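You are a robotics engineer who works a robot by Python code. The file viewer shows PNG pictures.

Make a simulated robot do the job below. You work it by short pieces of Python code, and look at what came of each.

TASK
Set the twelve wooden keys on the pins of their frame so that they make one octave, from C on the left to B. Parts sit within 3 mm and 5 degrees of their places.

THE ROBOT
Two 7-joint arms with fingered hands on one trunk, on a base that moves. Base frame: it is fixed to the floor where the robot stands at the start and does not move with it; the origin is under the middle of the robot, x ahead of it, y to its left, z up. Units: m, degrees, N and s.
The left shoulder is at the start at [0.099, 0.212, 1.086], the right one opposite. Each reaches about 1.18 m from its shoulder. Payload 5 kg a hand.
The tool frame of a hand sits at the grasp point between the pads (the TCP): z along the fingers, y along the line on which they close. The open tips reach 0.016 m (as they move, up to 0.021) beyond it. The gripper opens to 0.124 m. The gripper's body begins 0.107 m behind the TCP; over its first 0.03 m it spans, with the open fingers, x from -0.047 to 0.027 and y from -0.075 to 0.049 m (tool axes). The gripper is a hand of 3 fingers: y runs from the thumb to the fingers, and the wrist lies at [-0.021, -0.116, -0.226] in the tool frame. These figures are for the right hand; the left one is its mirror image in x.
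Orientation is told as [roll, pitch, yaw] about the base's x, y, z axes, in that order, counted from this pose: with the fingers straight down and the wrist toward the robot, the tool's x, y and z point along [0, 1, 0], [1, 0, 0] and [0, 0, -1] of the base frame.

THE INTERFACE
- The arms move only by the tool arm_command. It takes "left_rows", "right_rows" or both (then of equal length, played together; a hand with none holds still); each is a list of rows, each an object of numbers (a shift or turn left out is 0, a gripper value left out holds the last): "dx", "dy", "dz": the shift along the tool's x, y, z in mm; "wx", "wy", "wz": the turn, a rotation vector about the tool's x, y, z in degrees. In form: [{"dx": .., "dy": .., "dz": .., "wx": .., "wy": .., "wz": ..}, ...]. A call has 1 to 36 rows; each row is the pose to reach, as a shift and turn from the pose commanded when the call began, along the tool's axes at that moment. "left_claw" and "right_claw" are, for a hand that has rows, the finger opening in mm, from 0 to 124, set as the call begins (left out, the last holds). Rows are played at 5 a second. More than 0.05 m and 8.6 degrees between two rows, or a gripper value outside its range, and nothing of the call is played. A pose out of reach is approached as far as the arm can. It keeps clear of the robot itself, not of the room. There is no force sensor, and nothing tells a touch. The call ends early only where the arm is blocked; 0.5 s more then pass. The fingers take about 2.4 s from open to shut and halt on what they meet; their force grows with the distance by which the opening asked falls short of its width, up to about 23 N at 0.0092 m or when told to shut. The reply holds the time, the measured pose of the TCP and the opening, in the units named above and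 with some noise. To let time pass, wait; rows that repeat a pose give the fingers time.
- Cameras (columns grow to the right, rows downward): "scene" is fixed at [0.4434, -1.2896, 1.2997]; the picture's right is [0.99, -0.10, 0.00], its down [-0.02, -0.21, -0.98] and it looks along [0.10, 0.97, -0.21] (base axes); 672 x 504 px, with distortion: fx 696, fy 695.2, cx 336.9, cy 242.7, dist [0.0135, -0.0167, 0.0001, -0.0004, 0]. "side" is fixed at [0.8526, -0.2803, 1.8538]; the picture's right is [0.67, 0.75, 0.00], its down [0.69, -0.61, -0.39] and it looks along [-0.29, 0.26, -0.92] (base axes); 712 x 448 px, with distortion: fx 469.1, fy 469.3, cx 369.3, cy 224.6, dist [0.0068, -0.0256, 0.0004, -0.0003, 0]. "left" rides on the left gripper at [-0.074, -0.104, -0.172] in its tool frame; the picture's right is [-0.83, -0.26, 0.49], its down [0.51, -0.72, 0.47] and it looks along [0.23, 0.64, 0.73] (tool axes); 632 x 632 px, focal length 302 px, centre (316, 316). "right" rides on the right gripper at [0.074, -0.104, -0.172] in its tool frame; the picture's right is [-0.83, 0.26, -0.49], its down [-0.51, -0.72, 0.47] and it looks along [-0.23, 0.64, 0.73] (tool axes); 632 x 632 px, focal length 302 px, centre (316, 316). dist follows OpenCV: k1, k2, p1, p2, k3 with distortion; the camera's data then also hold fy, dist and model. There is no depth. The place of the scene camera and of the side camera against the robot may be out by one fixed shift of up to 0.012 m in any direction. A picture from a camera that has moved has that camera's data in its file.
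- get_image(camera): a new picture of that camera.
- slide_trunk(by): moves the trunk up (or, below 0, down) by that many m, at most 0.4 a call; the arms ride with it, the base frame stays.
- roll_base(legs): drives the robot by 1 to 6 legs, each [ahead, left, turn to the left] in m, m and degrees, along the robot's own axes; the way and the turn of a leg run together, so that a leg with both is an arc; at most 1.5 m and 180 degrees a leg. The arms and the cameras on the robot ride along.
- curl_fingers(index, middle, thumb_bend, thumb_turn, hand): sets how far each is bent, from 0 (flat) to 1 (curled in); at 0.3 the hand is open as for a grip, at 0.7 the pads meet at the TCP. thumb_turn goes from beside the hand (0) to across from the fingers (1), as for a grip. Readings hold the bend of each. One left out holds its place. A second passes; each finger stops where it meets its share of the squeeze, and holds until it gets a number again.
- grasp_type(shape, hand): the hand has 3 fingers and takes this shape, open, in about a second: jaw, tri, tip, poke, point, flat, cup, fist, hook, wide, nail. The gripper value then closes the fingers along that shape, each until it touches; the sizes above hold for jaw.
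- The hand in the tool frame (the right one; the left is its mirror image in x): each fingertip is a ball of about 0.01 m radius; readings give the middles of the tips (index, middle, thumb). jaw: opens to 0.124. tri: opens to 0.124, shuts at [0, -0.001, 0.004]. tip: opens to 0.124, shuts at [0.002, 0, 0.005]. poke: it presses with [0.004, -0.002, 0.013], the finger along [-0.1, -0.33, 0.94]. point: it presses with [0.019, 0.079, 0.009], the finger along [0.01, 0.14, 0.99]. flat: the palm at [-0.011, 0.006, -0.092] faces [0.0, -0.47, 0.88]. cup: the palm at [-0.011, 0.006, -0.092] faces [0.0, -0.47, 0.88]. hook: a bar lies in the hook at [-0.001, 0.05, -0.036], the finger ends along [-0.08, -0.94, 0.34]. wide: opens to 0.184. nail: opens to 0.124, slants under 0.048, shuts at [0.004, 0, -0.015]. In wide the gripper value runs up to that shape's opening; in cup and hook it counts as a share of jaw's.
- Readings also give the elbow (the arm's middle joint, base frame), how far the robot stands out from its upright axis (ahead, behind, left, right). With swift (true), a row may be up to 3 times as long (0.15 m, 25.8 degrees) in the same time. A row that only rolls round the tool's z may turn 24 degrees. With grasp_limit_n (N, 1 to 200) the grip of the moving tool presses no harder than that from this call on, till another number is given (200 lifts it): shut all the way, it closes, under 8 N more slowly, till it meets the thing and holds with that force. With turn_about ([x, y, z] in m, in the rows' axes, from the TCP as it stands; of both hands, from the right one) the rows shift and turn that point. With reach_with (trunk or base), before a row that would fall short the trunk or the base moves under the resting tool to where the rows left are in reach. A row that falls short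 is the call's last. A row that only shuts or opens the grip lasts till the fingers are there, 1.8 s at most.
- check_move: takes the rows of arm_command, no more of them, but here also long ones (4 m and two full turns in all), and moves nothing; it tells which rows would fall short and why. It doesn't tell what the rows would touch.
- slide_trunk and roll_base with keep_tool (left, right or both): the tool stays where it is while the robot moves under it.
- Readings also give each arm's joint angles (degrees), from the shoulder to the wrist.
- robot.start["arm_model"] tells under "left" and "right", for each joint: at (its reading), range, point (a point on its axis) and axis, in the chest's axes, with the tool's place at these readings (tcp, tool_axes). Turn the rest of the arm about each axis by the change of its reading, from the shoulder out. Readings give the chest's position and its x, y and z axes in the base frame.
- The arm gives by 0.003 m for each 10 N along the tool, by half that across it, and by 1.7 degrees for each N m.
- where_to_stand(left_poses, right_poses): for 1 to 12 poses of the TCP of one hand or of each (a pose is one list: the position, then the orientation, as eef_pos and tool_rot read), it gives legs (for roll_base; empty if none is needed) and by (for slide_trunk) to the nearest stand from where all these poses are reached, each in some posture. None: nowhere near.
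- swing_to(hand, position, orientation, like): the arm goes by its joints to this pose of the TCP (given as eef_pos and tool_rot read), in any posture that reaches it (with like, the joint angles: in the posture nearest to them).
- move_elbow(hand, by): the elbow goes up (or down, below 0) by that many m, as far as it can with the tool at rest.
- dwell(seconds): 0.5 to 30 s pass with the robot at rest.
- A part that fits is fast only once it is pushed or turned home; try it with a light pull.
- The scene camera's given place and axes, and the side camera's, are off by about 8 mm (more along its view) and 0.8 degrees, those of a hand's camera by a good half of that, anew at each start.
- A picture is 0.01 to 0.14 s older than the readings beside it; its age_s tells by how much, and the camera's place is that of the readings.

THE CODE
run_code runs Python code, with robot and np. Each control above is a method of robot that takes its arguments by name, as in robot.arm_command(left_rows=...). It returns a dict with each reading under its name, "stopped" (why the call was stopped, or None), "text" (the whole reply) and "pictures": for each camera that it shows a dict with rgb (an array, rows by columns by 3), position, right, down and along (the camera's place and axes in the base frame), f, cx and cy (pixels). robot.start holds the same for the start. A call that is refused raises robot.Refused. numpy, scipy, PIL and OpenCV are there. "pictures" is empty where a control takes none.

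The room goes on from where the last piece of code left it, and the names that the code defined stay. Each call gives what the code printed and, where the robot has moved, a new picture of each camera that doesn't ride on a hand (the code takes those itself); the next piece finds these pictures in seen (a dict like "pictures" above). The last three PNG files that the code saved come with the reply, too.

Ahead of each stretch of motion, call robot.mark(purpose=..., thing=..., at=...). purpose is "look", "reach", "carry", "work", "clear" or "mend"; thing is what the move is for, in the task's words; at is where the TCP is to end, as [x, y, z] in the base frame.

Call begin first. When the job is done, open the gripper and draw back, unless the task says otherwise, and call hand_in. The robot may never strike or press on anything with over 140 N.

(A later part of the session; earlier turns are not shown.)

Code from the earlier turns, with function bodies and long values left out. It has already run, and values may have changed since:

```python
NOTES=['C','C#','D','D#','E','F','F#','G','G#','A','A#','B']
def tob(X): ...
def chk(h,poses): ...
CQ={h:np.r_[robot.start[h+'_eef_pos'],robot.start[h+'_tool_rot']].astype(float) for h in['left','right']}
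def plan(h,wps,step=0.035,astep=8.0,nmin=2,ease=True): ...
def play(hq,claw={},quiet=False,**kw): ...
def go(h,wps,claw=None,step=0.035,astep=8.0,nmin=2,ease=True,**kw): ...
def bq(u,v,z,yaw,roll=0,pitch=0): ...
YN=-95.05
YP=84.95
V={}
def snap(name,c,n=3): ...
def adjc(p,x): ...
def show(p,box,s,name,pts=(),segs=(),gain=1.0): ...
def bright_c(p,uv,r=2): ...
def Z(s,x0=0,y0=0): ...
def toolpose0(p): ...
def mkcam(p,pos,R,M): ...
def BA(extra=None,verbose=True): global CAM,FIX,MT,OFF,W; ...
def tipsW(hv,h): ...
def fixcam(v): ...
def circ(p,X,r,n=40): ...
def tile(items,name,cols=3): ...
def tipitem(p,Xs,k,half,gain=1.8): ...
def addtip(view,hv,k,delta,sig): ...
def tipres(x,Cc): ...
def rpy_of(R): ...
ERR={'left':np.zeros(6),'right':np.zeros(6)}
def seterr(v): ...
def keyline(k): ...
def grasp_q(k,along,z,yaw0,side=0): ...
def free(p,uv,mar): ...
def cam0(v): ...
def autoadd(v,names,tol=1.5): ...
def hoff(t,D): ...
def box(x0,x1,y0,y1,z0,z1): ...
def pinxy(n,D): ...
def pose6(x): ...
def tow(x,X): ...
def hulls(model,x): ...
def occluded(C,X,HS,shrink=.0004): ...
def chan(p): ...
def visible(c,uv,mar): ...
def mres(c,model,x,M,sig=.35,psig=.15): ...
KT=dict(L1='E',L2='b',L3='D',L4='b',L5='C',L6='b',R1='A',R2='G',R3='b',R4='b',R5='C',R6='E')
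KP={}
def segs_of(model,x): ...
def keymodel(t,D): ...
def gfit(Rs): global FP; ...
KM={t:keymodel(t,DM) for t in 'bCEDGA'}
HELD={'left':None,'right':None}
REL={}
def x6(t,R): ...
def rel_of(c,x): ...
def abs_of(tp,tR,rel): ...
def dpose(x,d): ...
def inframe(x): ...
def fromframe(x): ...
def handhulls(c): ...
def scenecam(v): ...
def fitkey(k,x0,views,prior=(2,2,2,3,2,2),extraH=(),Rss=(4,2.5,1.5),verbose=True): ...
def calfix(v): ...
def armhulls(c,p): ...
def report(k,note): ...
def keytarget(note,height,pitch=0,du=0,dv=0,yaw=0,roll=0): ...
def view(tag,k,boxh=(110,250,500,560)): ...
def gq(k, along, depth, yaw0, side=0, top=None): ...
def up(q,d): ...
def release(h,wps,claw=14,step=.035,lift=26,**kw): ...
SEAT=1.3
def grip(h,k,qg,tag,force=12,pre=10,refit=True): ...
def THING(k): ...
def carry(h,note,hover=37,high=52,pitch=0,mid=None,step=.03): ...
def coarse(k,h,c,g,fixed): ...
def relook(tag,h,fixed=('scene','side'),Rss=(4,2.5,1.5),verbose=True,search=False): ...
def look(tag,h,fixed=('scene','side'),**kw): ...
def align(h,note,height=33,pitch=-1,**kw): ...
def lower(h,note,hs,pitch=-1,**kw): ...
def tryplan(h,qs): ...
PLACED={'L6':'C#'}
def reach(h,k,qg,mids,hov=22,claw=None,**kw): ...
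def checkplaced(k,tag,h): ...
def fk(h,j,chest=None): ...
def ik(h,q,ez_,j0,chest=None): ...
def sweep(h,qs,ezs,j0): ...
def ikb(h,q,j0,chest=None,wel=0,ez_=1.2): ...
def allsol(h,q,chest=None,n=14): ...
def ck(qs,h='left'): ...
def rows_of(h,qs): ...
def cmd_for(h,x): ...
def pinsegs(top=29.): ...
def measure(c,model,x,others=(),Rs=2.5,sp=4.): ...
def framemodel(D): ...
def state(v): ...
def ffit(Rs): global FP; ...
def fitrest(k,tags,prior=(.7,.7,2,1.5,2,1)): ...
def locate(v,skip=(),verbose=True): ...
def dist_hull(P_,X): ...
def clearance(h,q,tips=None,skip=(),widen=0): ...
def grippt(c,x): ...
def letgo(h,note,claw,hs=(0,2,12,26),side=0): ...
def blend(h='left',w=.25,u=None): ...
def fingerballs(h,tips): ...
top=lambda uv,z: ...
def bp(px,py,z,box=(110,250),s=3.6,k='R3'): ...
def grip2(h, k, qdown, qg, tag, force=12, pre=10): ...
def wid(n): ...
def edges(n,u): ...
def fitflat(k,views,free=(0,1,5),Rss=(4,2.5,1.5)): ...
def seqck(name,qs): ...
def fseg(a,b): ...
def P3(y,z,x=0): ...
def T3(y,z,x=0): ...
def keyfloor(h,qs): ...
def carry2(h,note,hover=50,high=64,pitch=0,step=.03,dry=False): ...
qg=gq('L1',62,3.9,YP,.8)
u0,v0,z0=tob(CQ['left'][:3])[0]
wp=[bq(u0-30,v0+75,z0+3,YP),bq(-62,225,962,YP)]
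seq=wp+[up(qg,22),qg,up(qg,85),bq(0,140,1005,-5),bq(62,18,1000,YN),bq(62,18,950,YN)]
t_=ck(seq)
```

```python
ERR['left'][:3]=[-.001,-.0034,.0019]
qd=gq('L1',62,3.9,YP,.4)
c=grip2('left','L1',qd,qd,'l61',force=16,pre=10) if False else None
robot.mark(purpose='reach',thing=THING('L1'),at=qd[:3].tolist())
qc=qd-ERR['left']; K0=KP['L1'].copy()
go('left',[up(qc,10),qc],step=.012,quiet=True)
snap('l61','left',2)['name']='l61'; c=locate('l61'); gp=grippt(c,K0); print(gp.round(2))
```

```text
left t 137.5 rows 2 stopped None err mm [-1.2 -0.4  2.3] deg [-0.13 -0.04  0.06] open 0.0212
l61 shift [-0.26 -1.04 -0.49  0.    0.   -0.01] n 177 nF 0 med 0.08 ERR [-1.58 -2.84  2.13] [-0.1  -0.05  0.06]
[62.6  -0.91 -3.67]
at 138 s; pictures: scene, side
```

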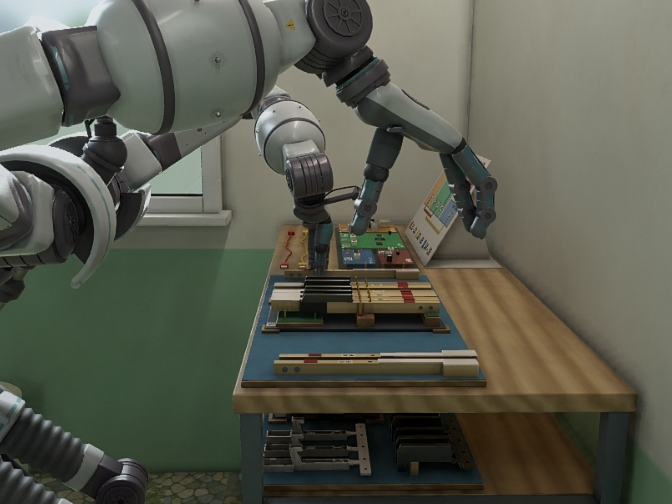

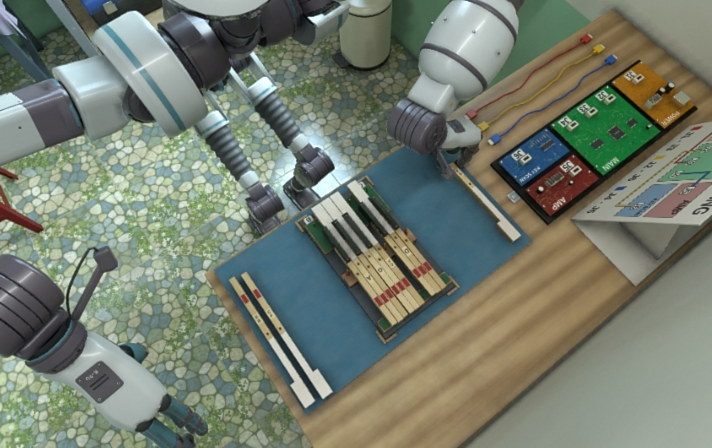

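```python
r=play({'left':[CQ['left']]},{'left':0},grasp_limit_n=16)
snap('l62','left',2)['name']='l62'
c=mkcam(V['l62'],CAM['l61']['tp'],CAM['l61']['tR'],MT['left']); CAM['l62']=c
KP['L1']=fitkey('L1',KP['L1'],[c],prior=(1,1.5,.15,2,.1,2)); HELD['left']='L1'; REL['left']=rel_of(c,KP['L1']); gp=grippt(c,KP['L1']); print(gp.round(2))
ok=abs(gp[1])<2.2 and -6<gp[2]<-2 and 0.005<r['left_gripper_width']<0.015
if ok:
    blend(w=0,u=62)
    r=carry2('left','E',hover=52,high=66,pitch=0)
    if isinstance(r,dict):
        look('l63','left',search=True); report('L1','E'); view('l63','L1',(150,150,632,560))
```

```text
left t 138.7 rows 1 stopped None err mm [-1.1  0.1  2.2] deg [-0.13 -0.04  0.06] open 0.0083
  tips [[-0.0082, 0.0121, 0.0047], [0.0166, 0.0133, 0.0036], [0.0, -0.0177, 0.0035]] joints [160.5, 40.4, -124.6, 129.2, 94.5, -102.0, 164.3] elbow [0.419, 0.5016, 1.3054]
L1 d [-0.11  0.58 -0.18  0.54 -0.06  0.19] sd [0.09 0.1  0.16 0.32 0.09 0.06] n [(248, 1)] med 0.07
[62.7  -1.74 -3.54]
27 lowest point over the keyboard 52.0
left t 144.5 rows 27 stopped None err mm [ 1.3 -0.8  2.1] deg [ 0.16 -0.05  0.28] open 0.0064
  tips [[-0.0082, 0.0121, 0.0047], [0.0157, 0.0127, 0.0037], [0.0002, -0.0143, 0.0042]] joints [132.2, 34.8, -85.6, 99.5, 116.5, -65.0, -32.2] elbow [0.5044, 0.4557, 1.1578]
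  coarse [[32.4, 3.0, -3.0, 1.5], [32.3, 3.0, -2.5, 1.0]]
l63 shift [-1.43  0.44 -0.4  -0.    0.02  0.16] n 625 nF 39 med 0.2 ERR [ 0.63 -0.31  2.01] [ 0.08 -0.01  0.42]
L1 d [ 0.03  0.02  0.04  0.06  0.04 -0.03] sd [0.08 0.07 0.08 0.26 0.05 0.04] n [(228, 1), (87, 0), (34, 0)] med 0.21
  moved in hand [-0.78 -2.25 -3.09  2.79 -2.58  0.92]  hand-only [-0.98 16.19 68.23  2.82 -2.68  1.21]
  key in frame [-0.95 16.21 68.27  2.88 -2.64  1.19]
  E: hole bottom off [-0.14 -1.33 50.16] front off [-0.08 -4.08 44.31] rear off [-0.32  1.57 56.6 ] rpy [ 2.88 -2.64  1.19]
at 145 s; pictures: scene, side, a.png, b.png
```

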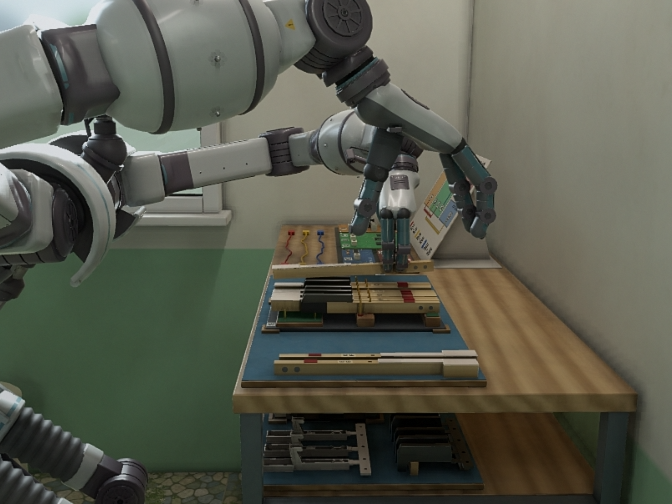

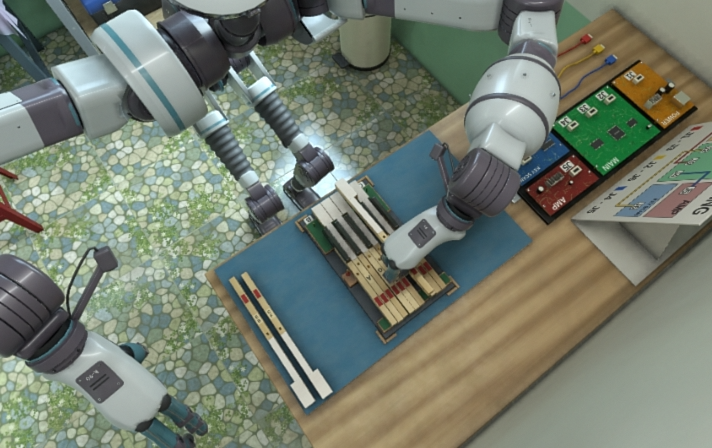

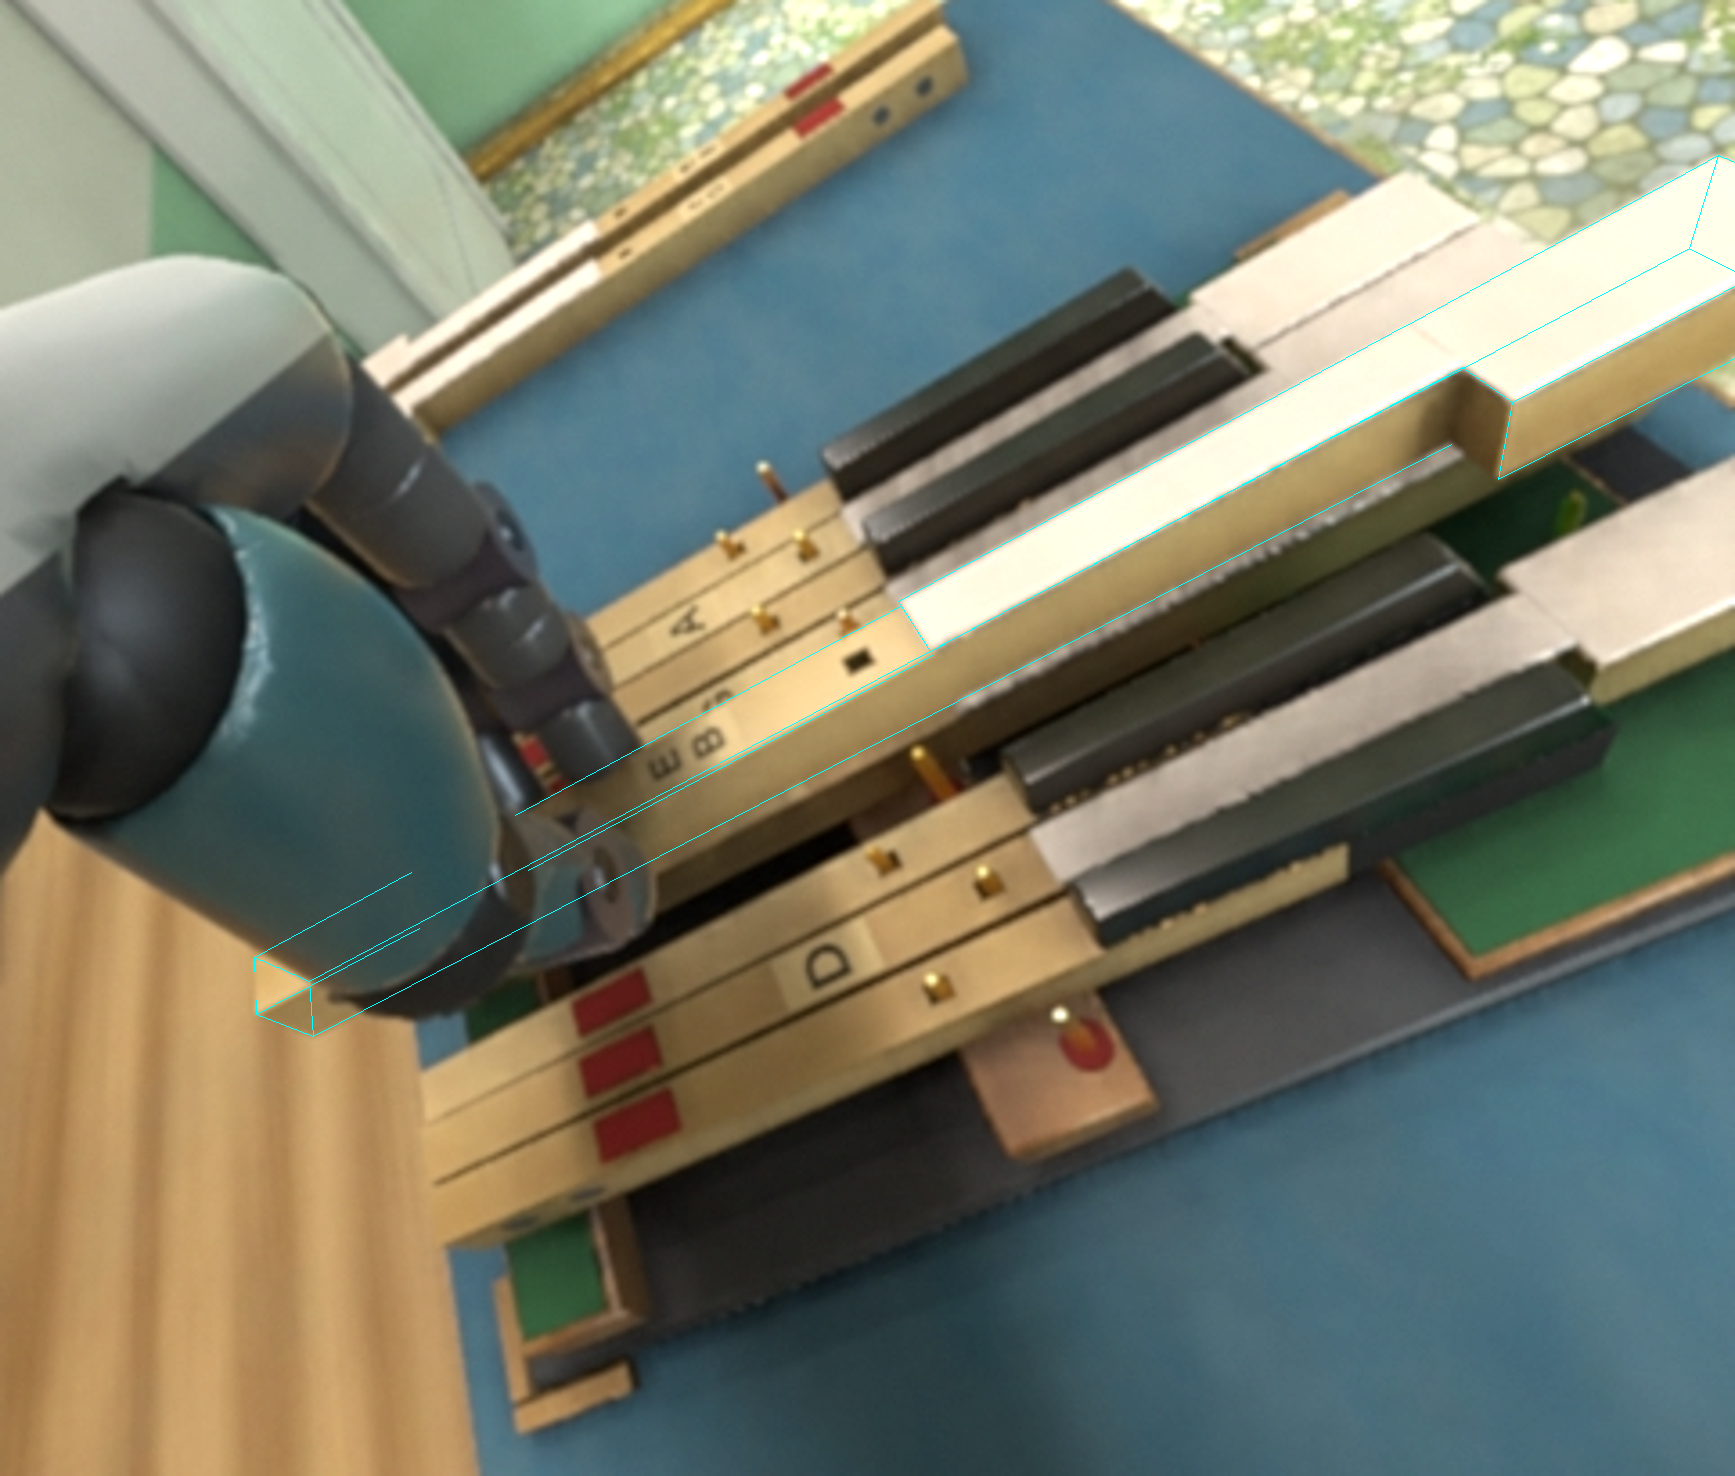

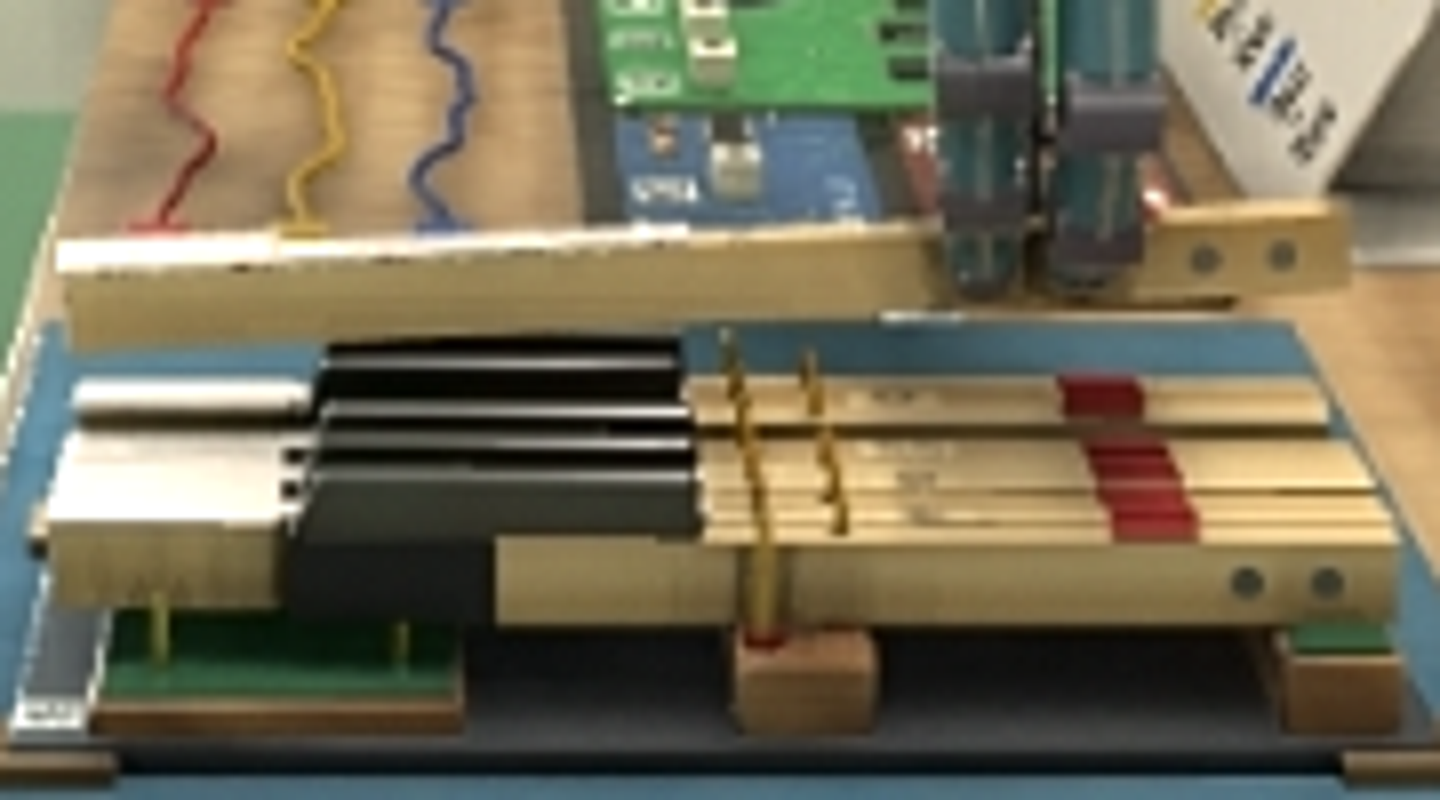

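```python
c=CAM['l63']
def refit(k,views,hh=()):
    md=KM[KT[k]]; x0=KP[k]; x0=fromframe(np.r_[inframe(x0)[:2],19.7,0,0,inframe(x0)[5]]); KP[k]=x0
    KP[k]=fitflat(k,views,free=(0,1,5),Rss=(3,2,1.5)); report(k,PLACED[k])
for k in ('L6','L3','R4','L5','R2','L2','R1','R3'): refit(k,[c])
refit('L4',[CAM['l59']])
for n in NOTES: print(n,[np.round(edges(n,u),1).tolist() for u in (-100,0,140)])
```

```text
L6 flat d [ 0.13 -0.34 -0.08] n [198] med 0.36
  C#: hole bottom off [ 0.8  -0.38  1.55] front off [0.81 0.22 1.55] rear off [ 0.8  -1.13  1.55] rpy [ 0.    0.   -0.35]
L3 flat d [-0.38  0.12  0.16] n [82] med 0.28
  D: hole bottom off [0.64 0.02 1.55] front off [ 0.64 -0.01  1.55] rear off [0.64 0.04 1.55] rpy [0.   0.   0.01]
R4 flat d [-0.12  0.14 -0.07] n [100] med 0.19
  D#: hole bottom off [-0.59  0.24  1.55] front off [-0.58 -0.84  1.55] rear off [-0.59  1.58  1.55] rpy [0.   0.   0.63]
L5 flat d [ 0.    0.25 -0.03] n [76] med 0.26
  F: hole bottom off [ 0.83 -0.42  1.55] front off [0.8  0.5  1.55] rear off [ 0.83 -1.39  1.55] rpy [ 0.   0.  -0.4]
R2 flat d [ 0.04  0.17 -0.47] n [14] med 0.05
  G: hole bottom off [0.66 0.23 1.55] front off [0.65 0.53 1.55] rear off [ 0.66 -0.09  1.55] rpy [ 0.    0.   -0.13]
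L2 flat d [-0.27 -0.58 -0.42] n [55] med 0.09
  G#: hole bottom off [-0.73 -1.22  1.55] front off [-0.72  0.13  1.55] rear off [-0.74 -2.91  1.55] rpy [ 0.    0.   -0.79]
R1 flat d [-0.05 -0.86 -0.23] n [25] med 0.11
  A: hole bottom off [ 0.67 -1.13  1.55] front off [0.69 0.26 1.55] rear off [ 0.66 -2.59  1.55] rpy [ 0.   0.  -0.6]
R3 flat d [ 0.55 -1.   -0.09] n [67] med 0.1
  A#: hole bottom off [-0.32 -0.74  1.55] front off [-0.32 -0.1   1.55] rear off [-0.32 -1.54  1.55] rpy [ 0.    0.   -0.38]
L4 flat d [0.22 0.98 0.6 ] n [18] med 0.06
  F#: hole bottom off [0.8  0.26 1.55] front off [0.8  0.24 1.55] rear off [0.8  0.28 1.55] rpy [0.   0.   0.01]
C [[82.1, 69.1], [82.1, 69.1], [82.1, 69.1]]
C# [[67.7, 55.4], [67.1, 54.8], [66.2, 53.9]]
D [[53.3, 40.7], [53.3, 40.7], [53.4, 40.7]]
D# [[38.0, 25.7], [39.1, 26.8], [40.6, 28.3]]
E [[24.9, 12.0], [24.9, 12.0], [24.9, 12.0]]
F [[11.8, -1.1], [11.1, -1.8], [10.2, -2.8]]
F# [[-1.9, -14.2], [-1.9, -14.2], [-1.9, -14.2]]
G [[-14.9, -27.7], [-15.1, -27.9], [-15.5, -28.2]]
G# [[-28.8, -41.1], [-30.2, -42.4], [-32.1, -44.4]]
A [[-42.4, -55.1], [-43.4, -56.2], [-44.9, -57.7]]
A# [[-56.0, -68.3], [-56.6, -68.9], [-57.6, -69.8]]
B [[-69.1, -82.0], [-69.1, -82.0], [-69.1, -82.0]]
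at 145 s; pictures: none, as the robot has not moved
```

```python
blend(w=.45)
robot.mark(purpose='carry',thing=THING('L1'),at=cmd_for('left',keytarget('E',14,-4))[:3].tolist())
lower('left','E',(45,39,34,30.5,28,25.5,23.8),pitch=(-1.5,-.7,-.5,-.5,-.5,-.5,-.5),du=.2,dv=0,yaw=-.1)
look('l64','left'); report('L1','E'); view('l64','L1',(150,150,632,560))
```

```text
left t 146.2 rows 7 stopped None err mm [ 3.  -0.4  1. ] deg [-0.08  0.21  0.23] open 0.0064
l64 shift [-1.22  0.7   0.21 -0.2   0.01  0.01] n 615 nF 37 med 0.2 ERR [1.19 0.21 0.62] [-0.04 -0.09  0.19]
L1 d [ 0.09  0.31  0.49  0.14 -0.08  0.05] sd [0.13 0.07 0.1  0.34 0.06 0.04] n [(200, 1), (72, 0), (44, 0)] med 0.38
  moved in hand [ 0.11  0.08  0.57  0.03 -0.03  0.3 ]  hand-only [ 0.47 19.04 41.42 -0.16 -0.36  0.07]
  key in frame [ 0.56 19.35 41.91 -0.01 -0.44  0.11]
  E: hole bottom off [ 0.7   0.89 23.77] front off [ 0.7   0.62 22.74] rear off [ 0.7   1.16 24.85] rpy [-0.01 -0.44  0.11]
at 146 s; pictures: scene, side, a.png, b.png
```

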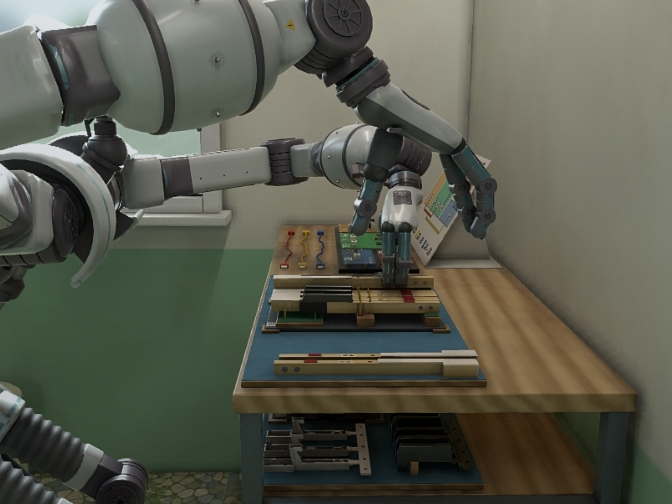

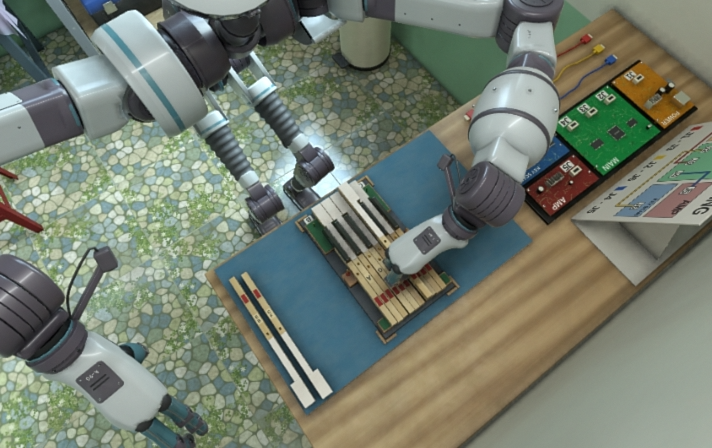

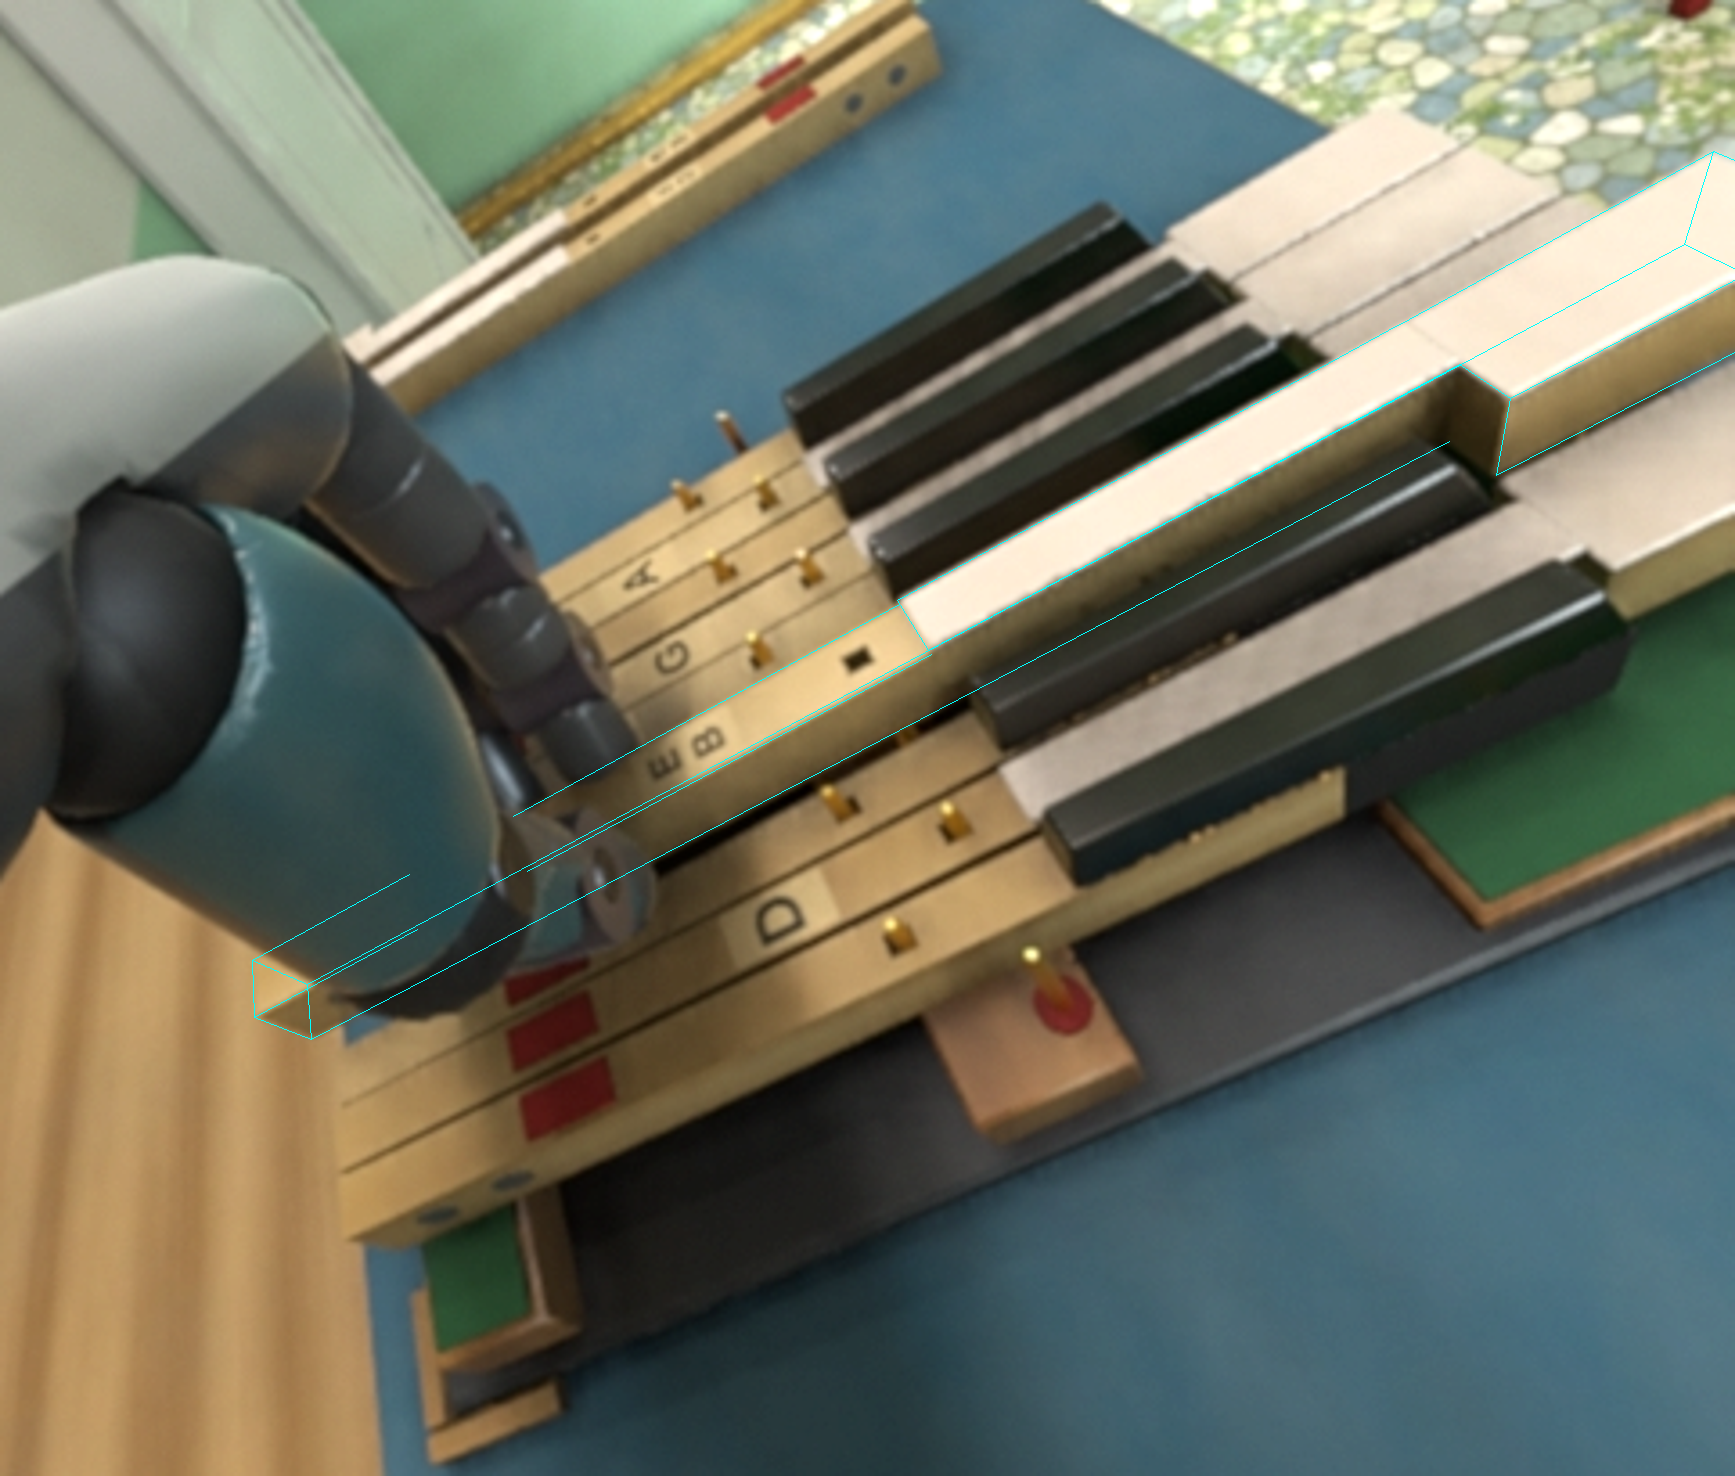

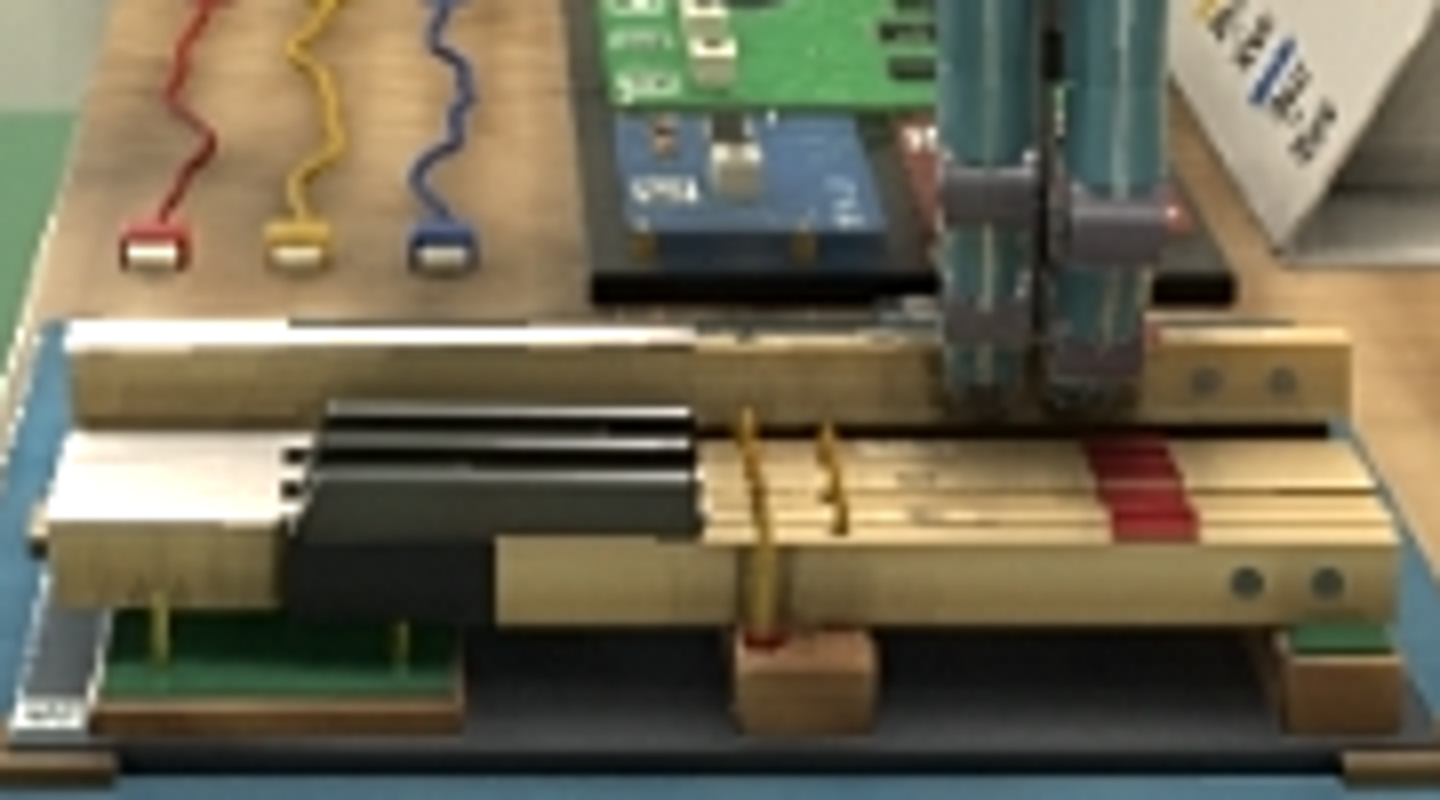

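```python
lower('left','E',(23.2,21.5,19.5,18),pitch=(-.6,-1.1,-1.9,-2.4),du=.5,dv=.55,yaw=.12)
look('l65','left'); report('L1','E'); view('l65','L1',(150,150,632,560))
for hh,p_ in ((15,-4.2),(14,-4.3),(13,-4.2),(12,-4)): print(hh,clearance('left',cmd_for('left',keytarget('E',hh,p_))+ERR['left']))
```

```text
left t 147.5 rows 4 stopped None err mm [1.3 0.5 1.4] deg [ 0.16 -0.04  0.24] open 0.0064
l65 shift [-0.5   0.64 -0.26 -0.13  0.11  0.09] n 633 nF 37 med 0.2 ERR [0.81 0.22 0.74] [ 0.15 -0.15  0.24]
L1 d [ 0.77  0.53  0.76  0.73  0.29 -0.21] sd [0.16 0.07 0.09 0.34 0.05 0.04] n [(167, 0), (63, 0), (31, 0)] med 0.16
  moved in hand [ 0.17  0.35 -0.11  0.47 -0.16 -0.3 ]  hand-only [-1.18 18.73 35.14 -0.32 -3.04  0.1 ]
  key in frame [-0.46 19.27 35.94  0.42 -2.75 -0.11]
  E: hole bottom off [ 0.42  0.94 17.81] front off [ 0.58  1.18 11.48] rear off [ 0.25  0.68 24.53] rpy [ 0.42 -2.75 -0.11]
15 {('index', 'F'): np.float64(3.4), ('index', 'F#'): np.float64(5.8), ('middle', 'F'): np.float64(4.8), ('thumb', 'D'): np.float64(4.7), ('thumb', 'D#'): np.float64(0.5)}
14 {('index', 'F'): np.float64(2.5), ('index', 'F#'): np.float64(4.9), ('middle', 'F'): np.float64(3.9), ('middle', 'F#'): np.float64(5.4), ('thumb', 'D'): np.float64(4.1), ('thumb', 'D#'): np.float64(-0.4)}
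13 {('index', 'F#'): np.float64(4.0), ('index', 'F'): np.float64(1.4), ('middle', 'F'): np.float64(2.8), ('middle', 'F#'): np.float64(4.3), ('thumb', 'D'): np.float64(3.5), ('thumb', 'D#'): np.float64(-1.2)}
12 {('index', 'F#'): np.float64(2.9), ('index', 'F'): np.float64(0.2), ('middle', 'F#'): np.float64(3.2), ('middle', 'F'): np.float64(1.5), ('thumb', 'D'): np.float64(2.7), ('thumb', 'D#'): np.float64(-1.2)}
at 148 s; pictures: scene, side, a.png, b.png
```

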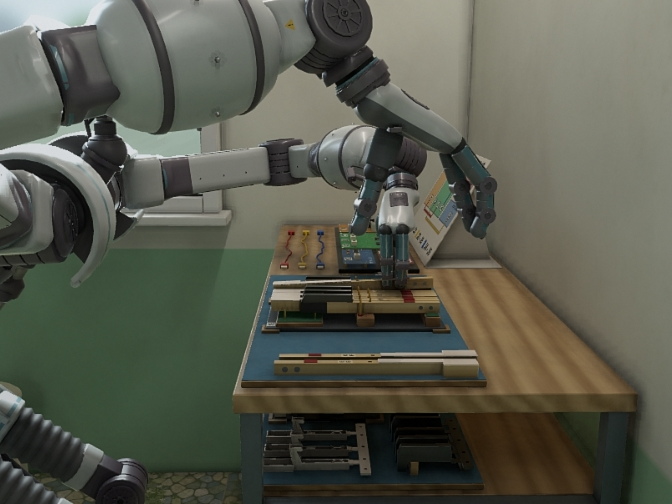

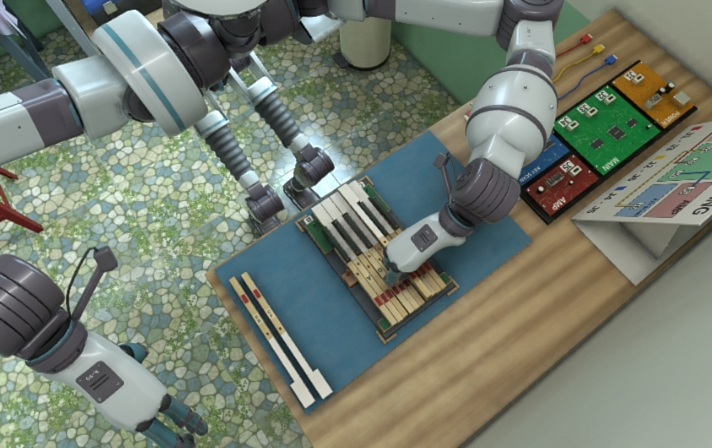

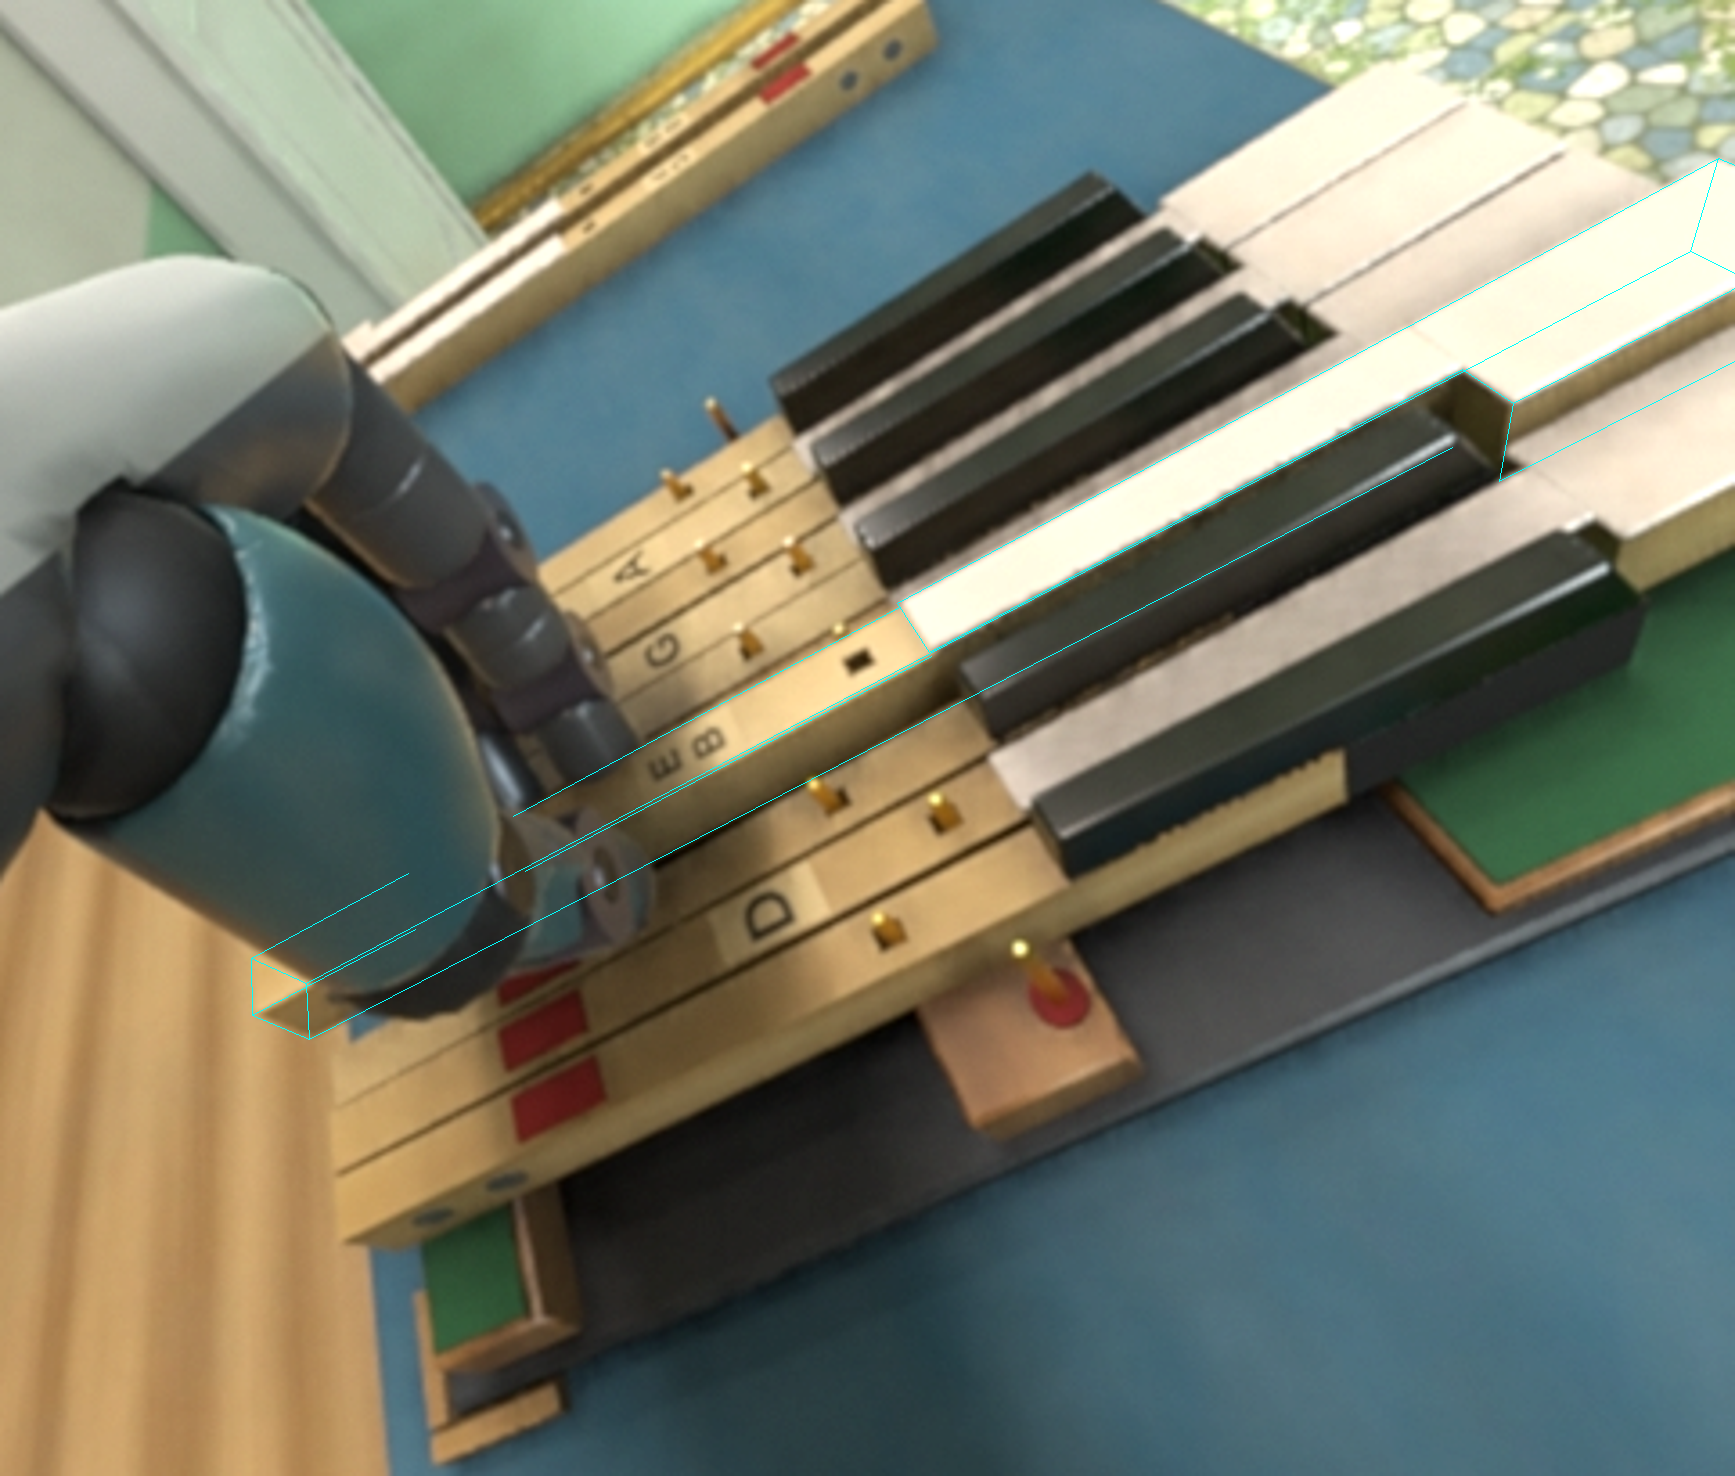

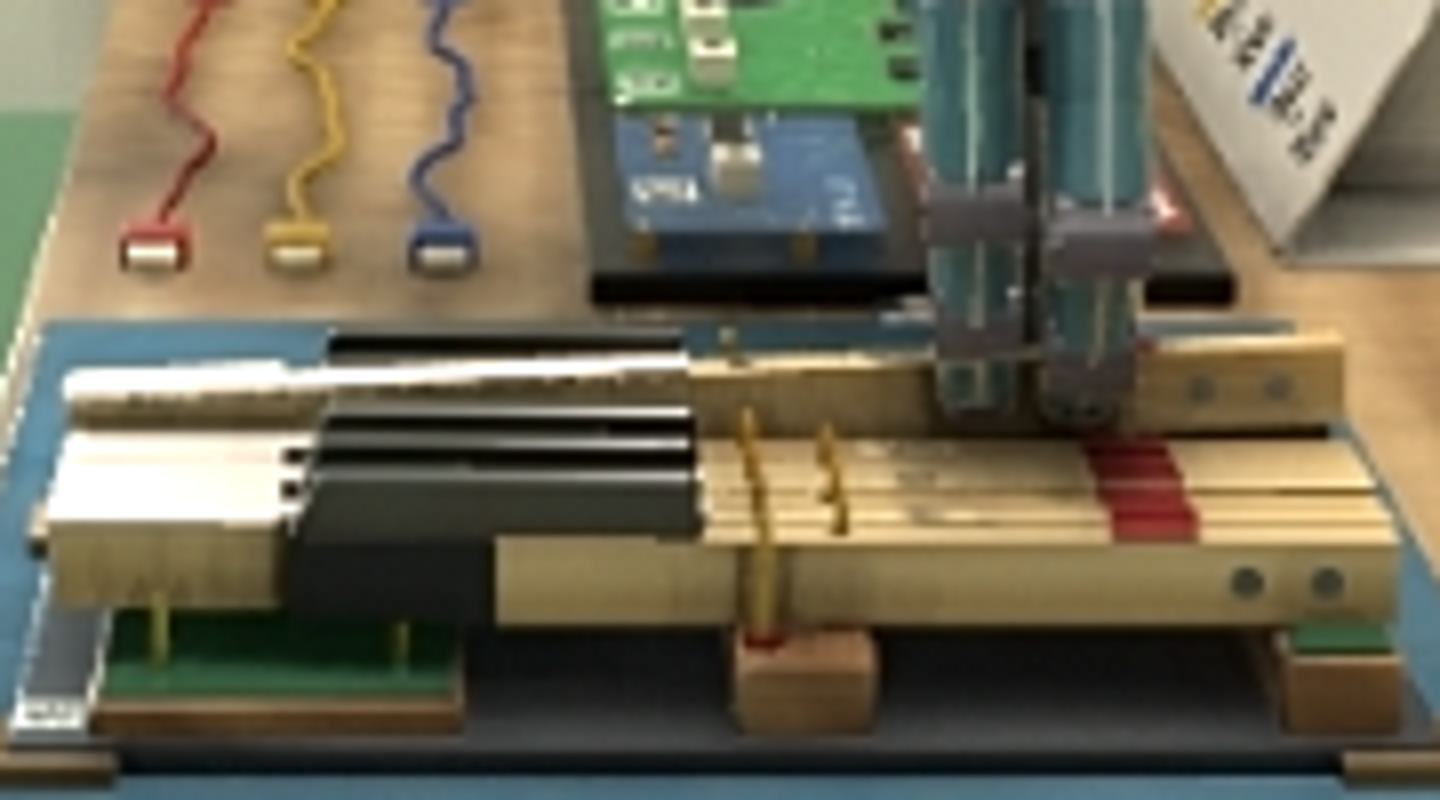

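```python
lower('left','E',(16.2,15,14.3),pitch=(-3.4,-4.1,-4.4),du=.6,dv=.55,yaw=-.02)
look('l66','left'); report('L1','E'); view('l66','L1',(150,150,632,560))
print(clearance('left',np.r_[CAM['l66']['tp'],rpy_of(CAM['l66']['tR'])]))
```

```text
left t 148.4 rows 3 stopped None err mm [ 1.3 -0.5  0.6] deg [-0.2   0.15  0.18] open 0.0061
l66 shift [-0.75  1.27  0.37 -0.1   0.01  0.11] n 645 nF 36 med 0.21 ERR [0.99 0.13 0.51] [-0.15  0.08  0.23]
L1 d [ 0.56  0.43  0.62  0.46  0.25 -0.18] sd [0.25 0.09 0.11 0.41 0.07 0.06] n [(136, 0), (45, 0), (23, 0)] med 0.16
  moved in hand [-0.11  0.02 -0.13  0.13  0.02 -0.06]  hand-only [-1.24 18.6  31.7  -0.1  -4.32  0.05]
  key in frame [-0.73 19.03 32.36  0.37 -4.08 -0.13]
  E: hole bottom off [ 0.56  0.68 14.26] front off [0.91 0.98 4.86] rear off [ 0.21  0.36 24.21] rpy [ 0.37 -4.08 -0.13]
{('index', 'F'): np.float64(2.4), ('index', 'F#'): np.float64(5.9), ('middle', 'F'): np.float64(4.0), ('middle', 'F#'): np.float64(5.6), ('thumb', 'D'): np.float64(3.1), ('thumb', 'D#'): np.float64(0.0)}
at 148 s; pictures: scene, side, a.png, b.png
```

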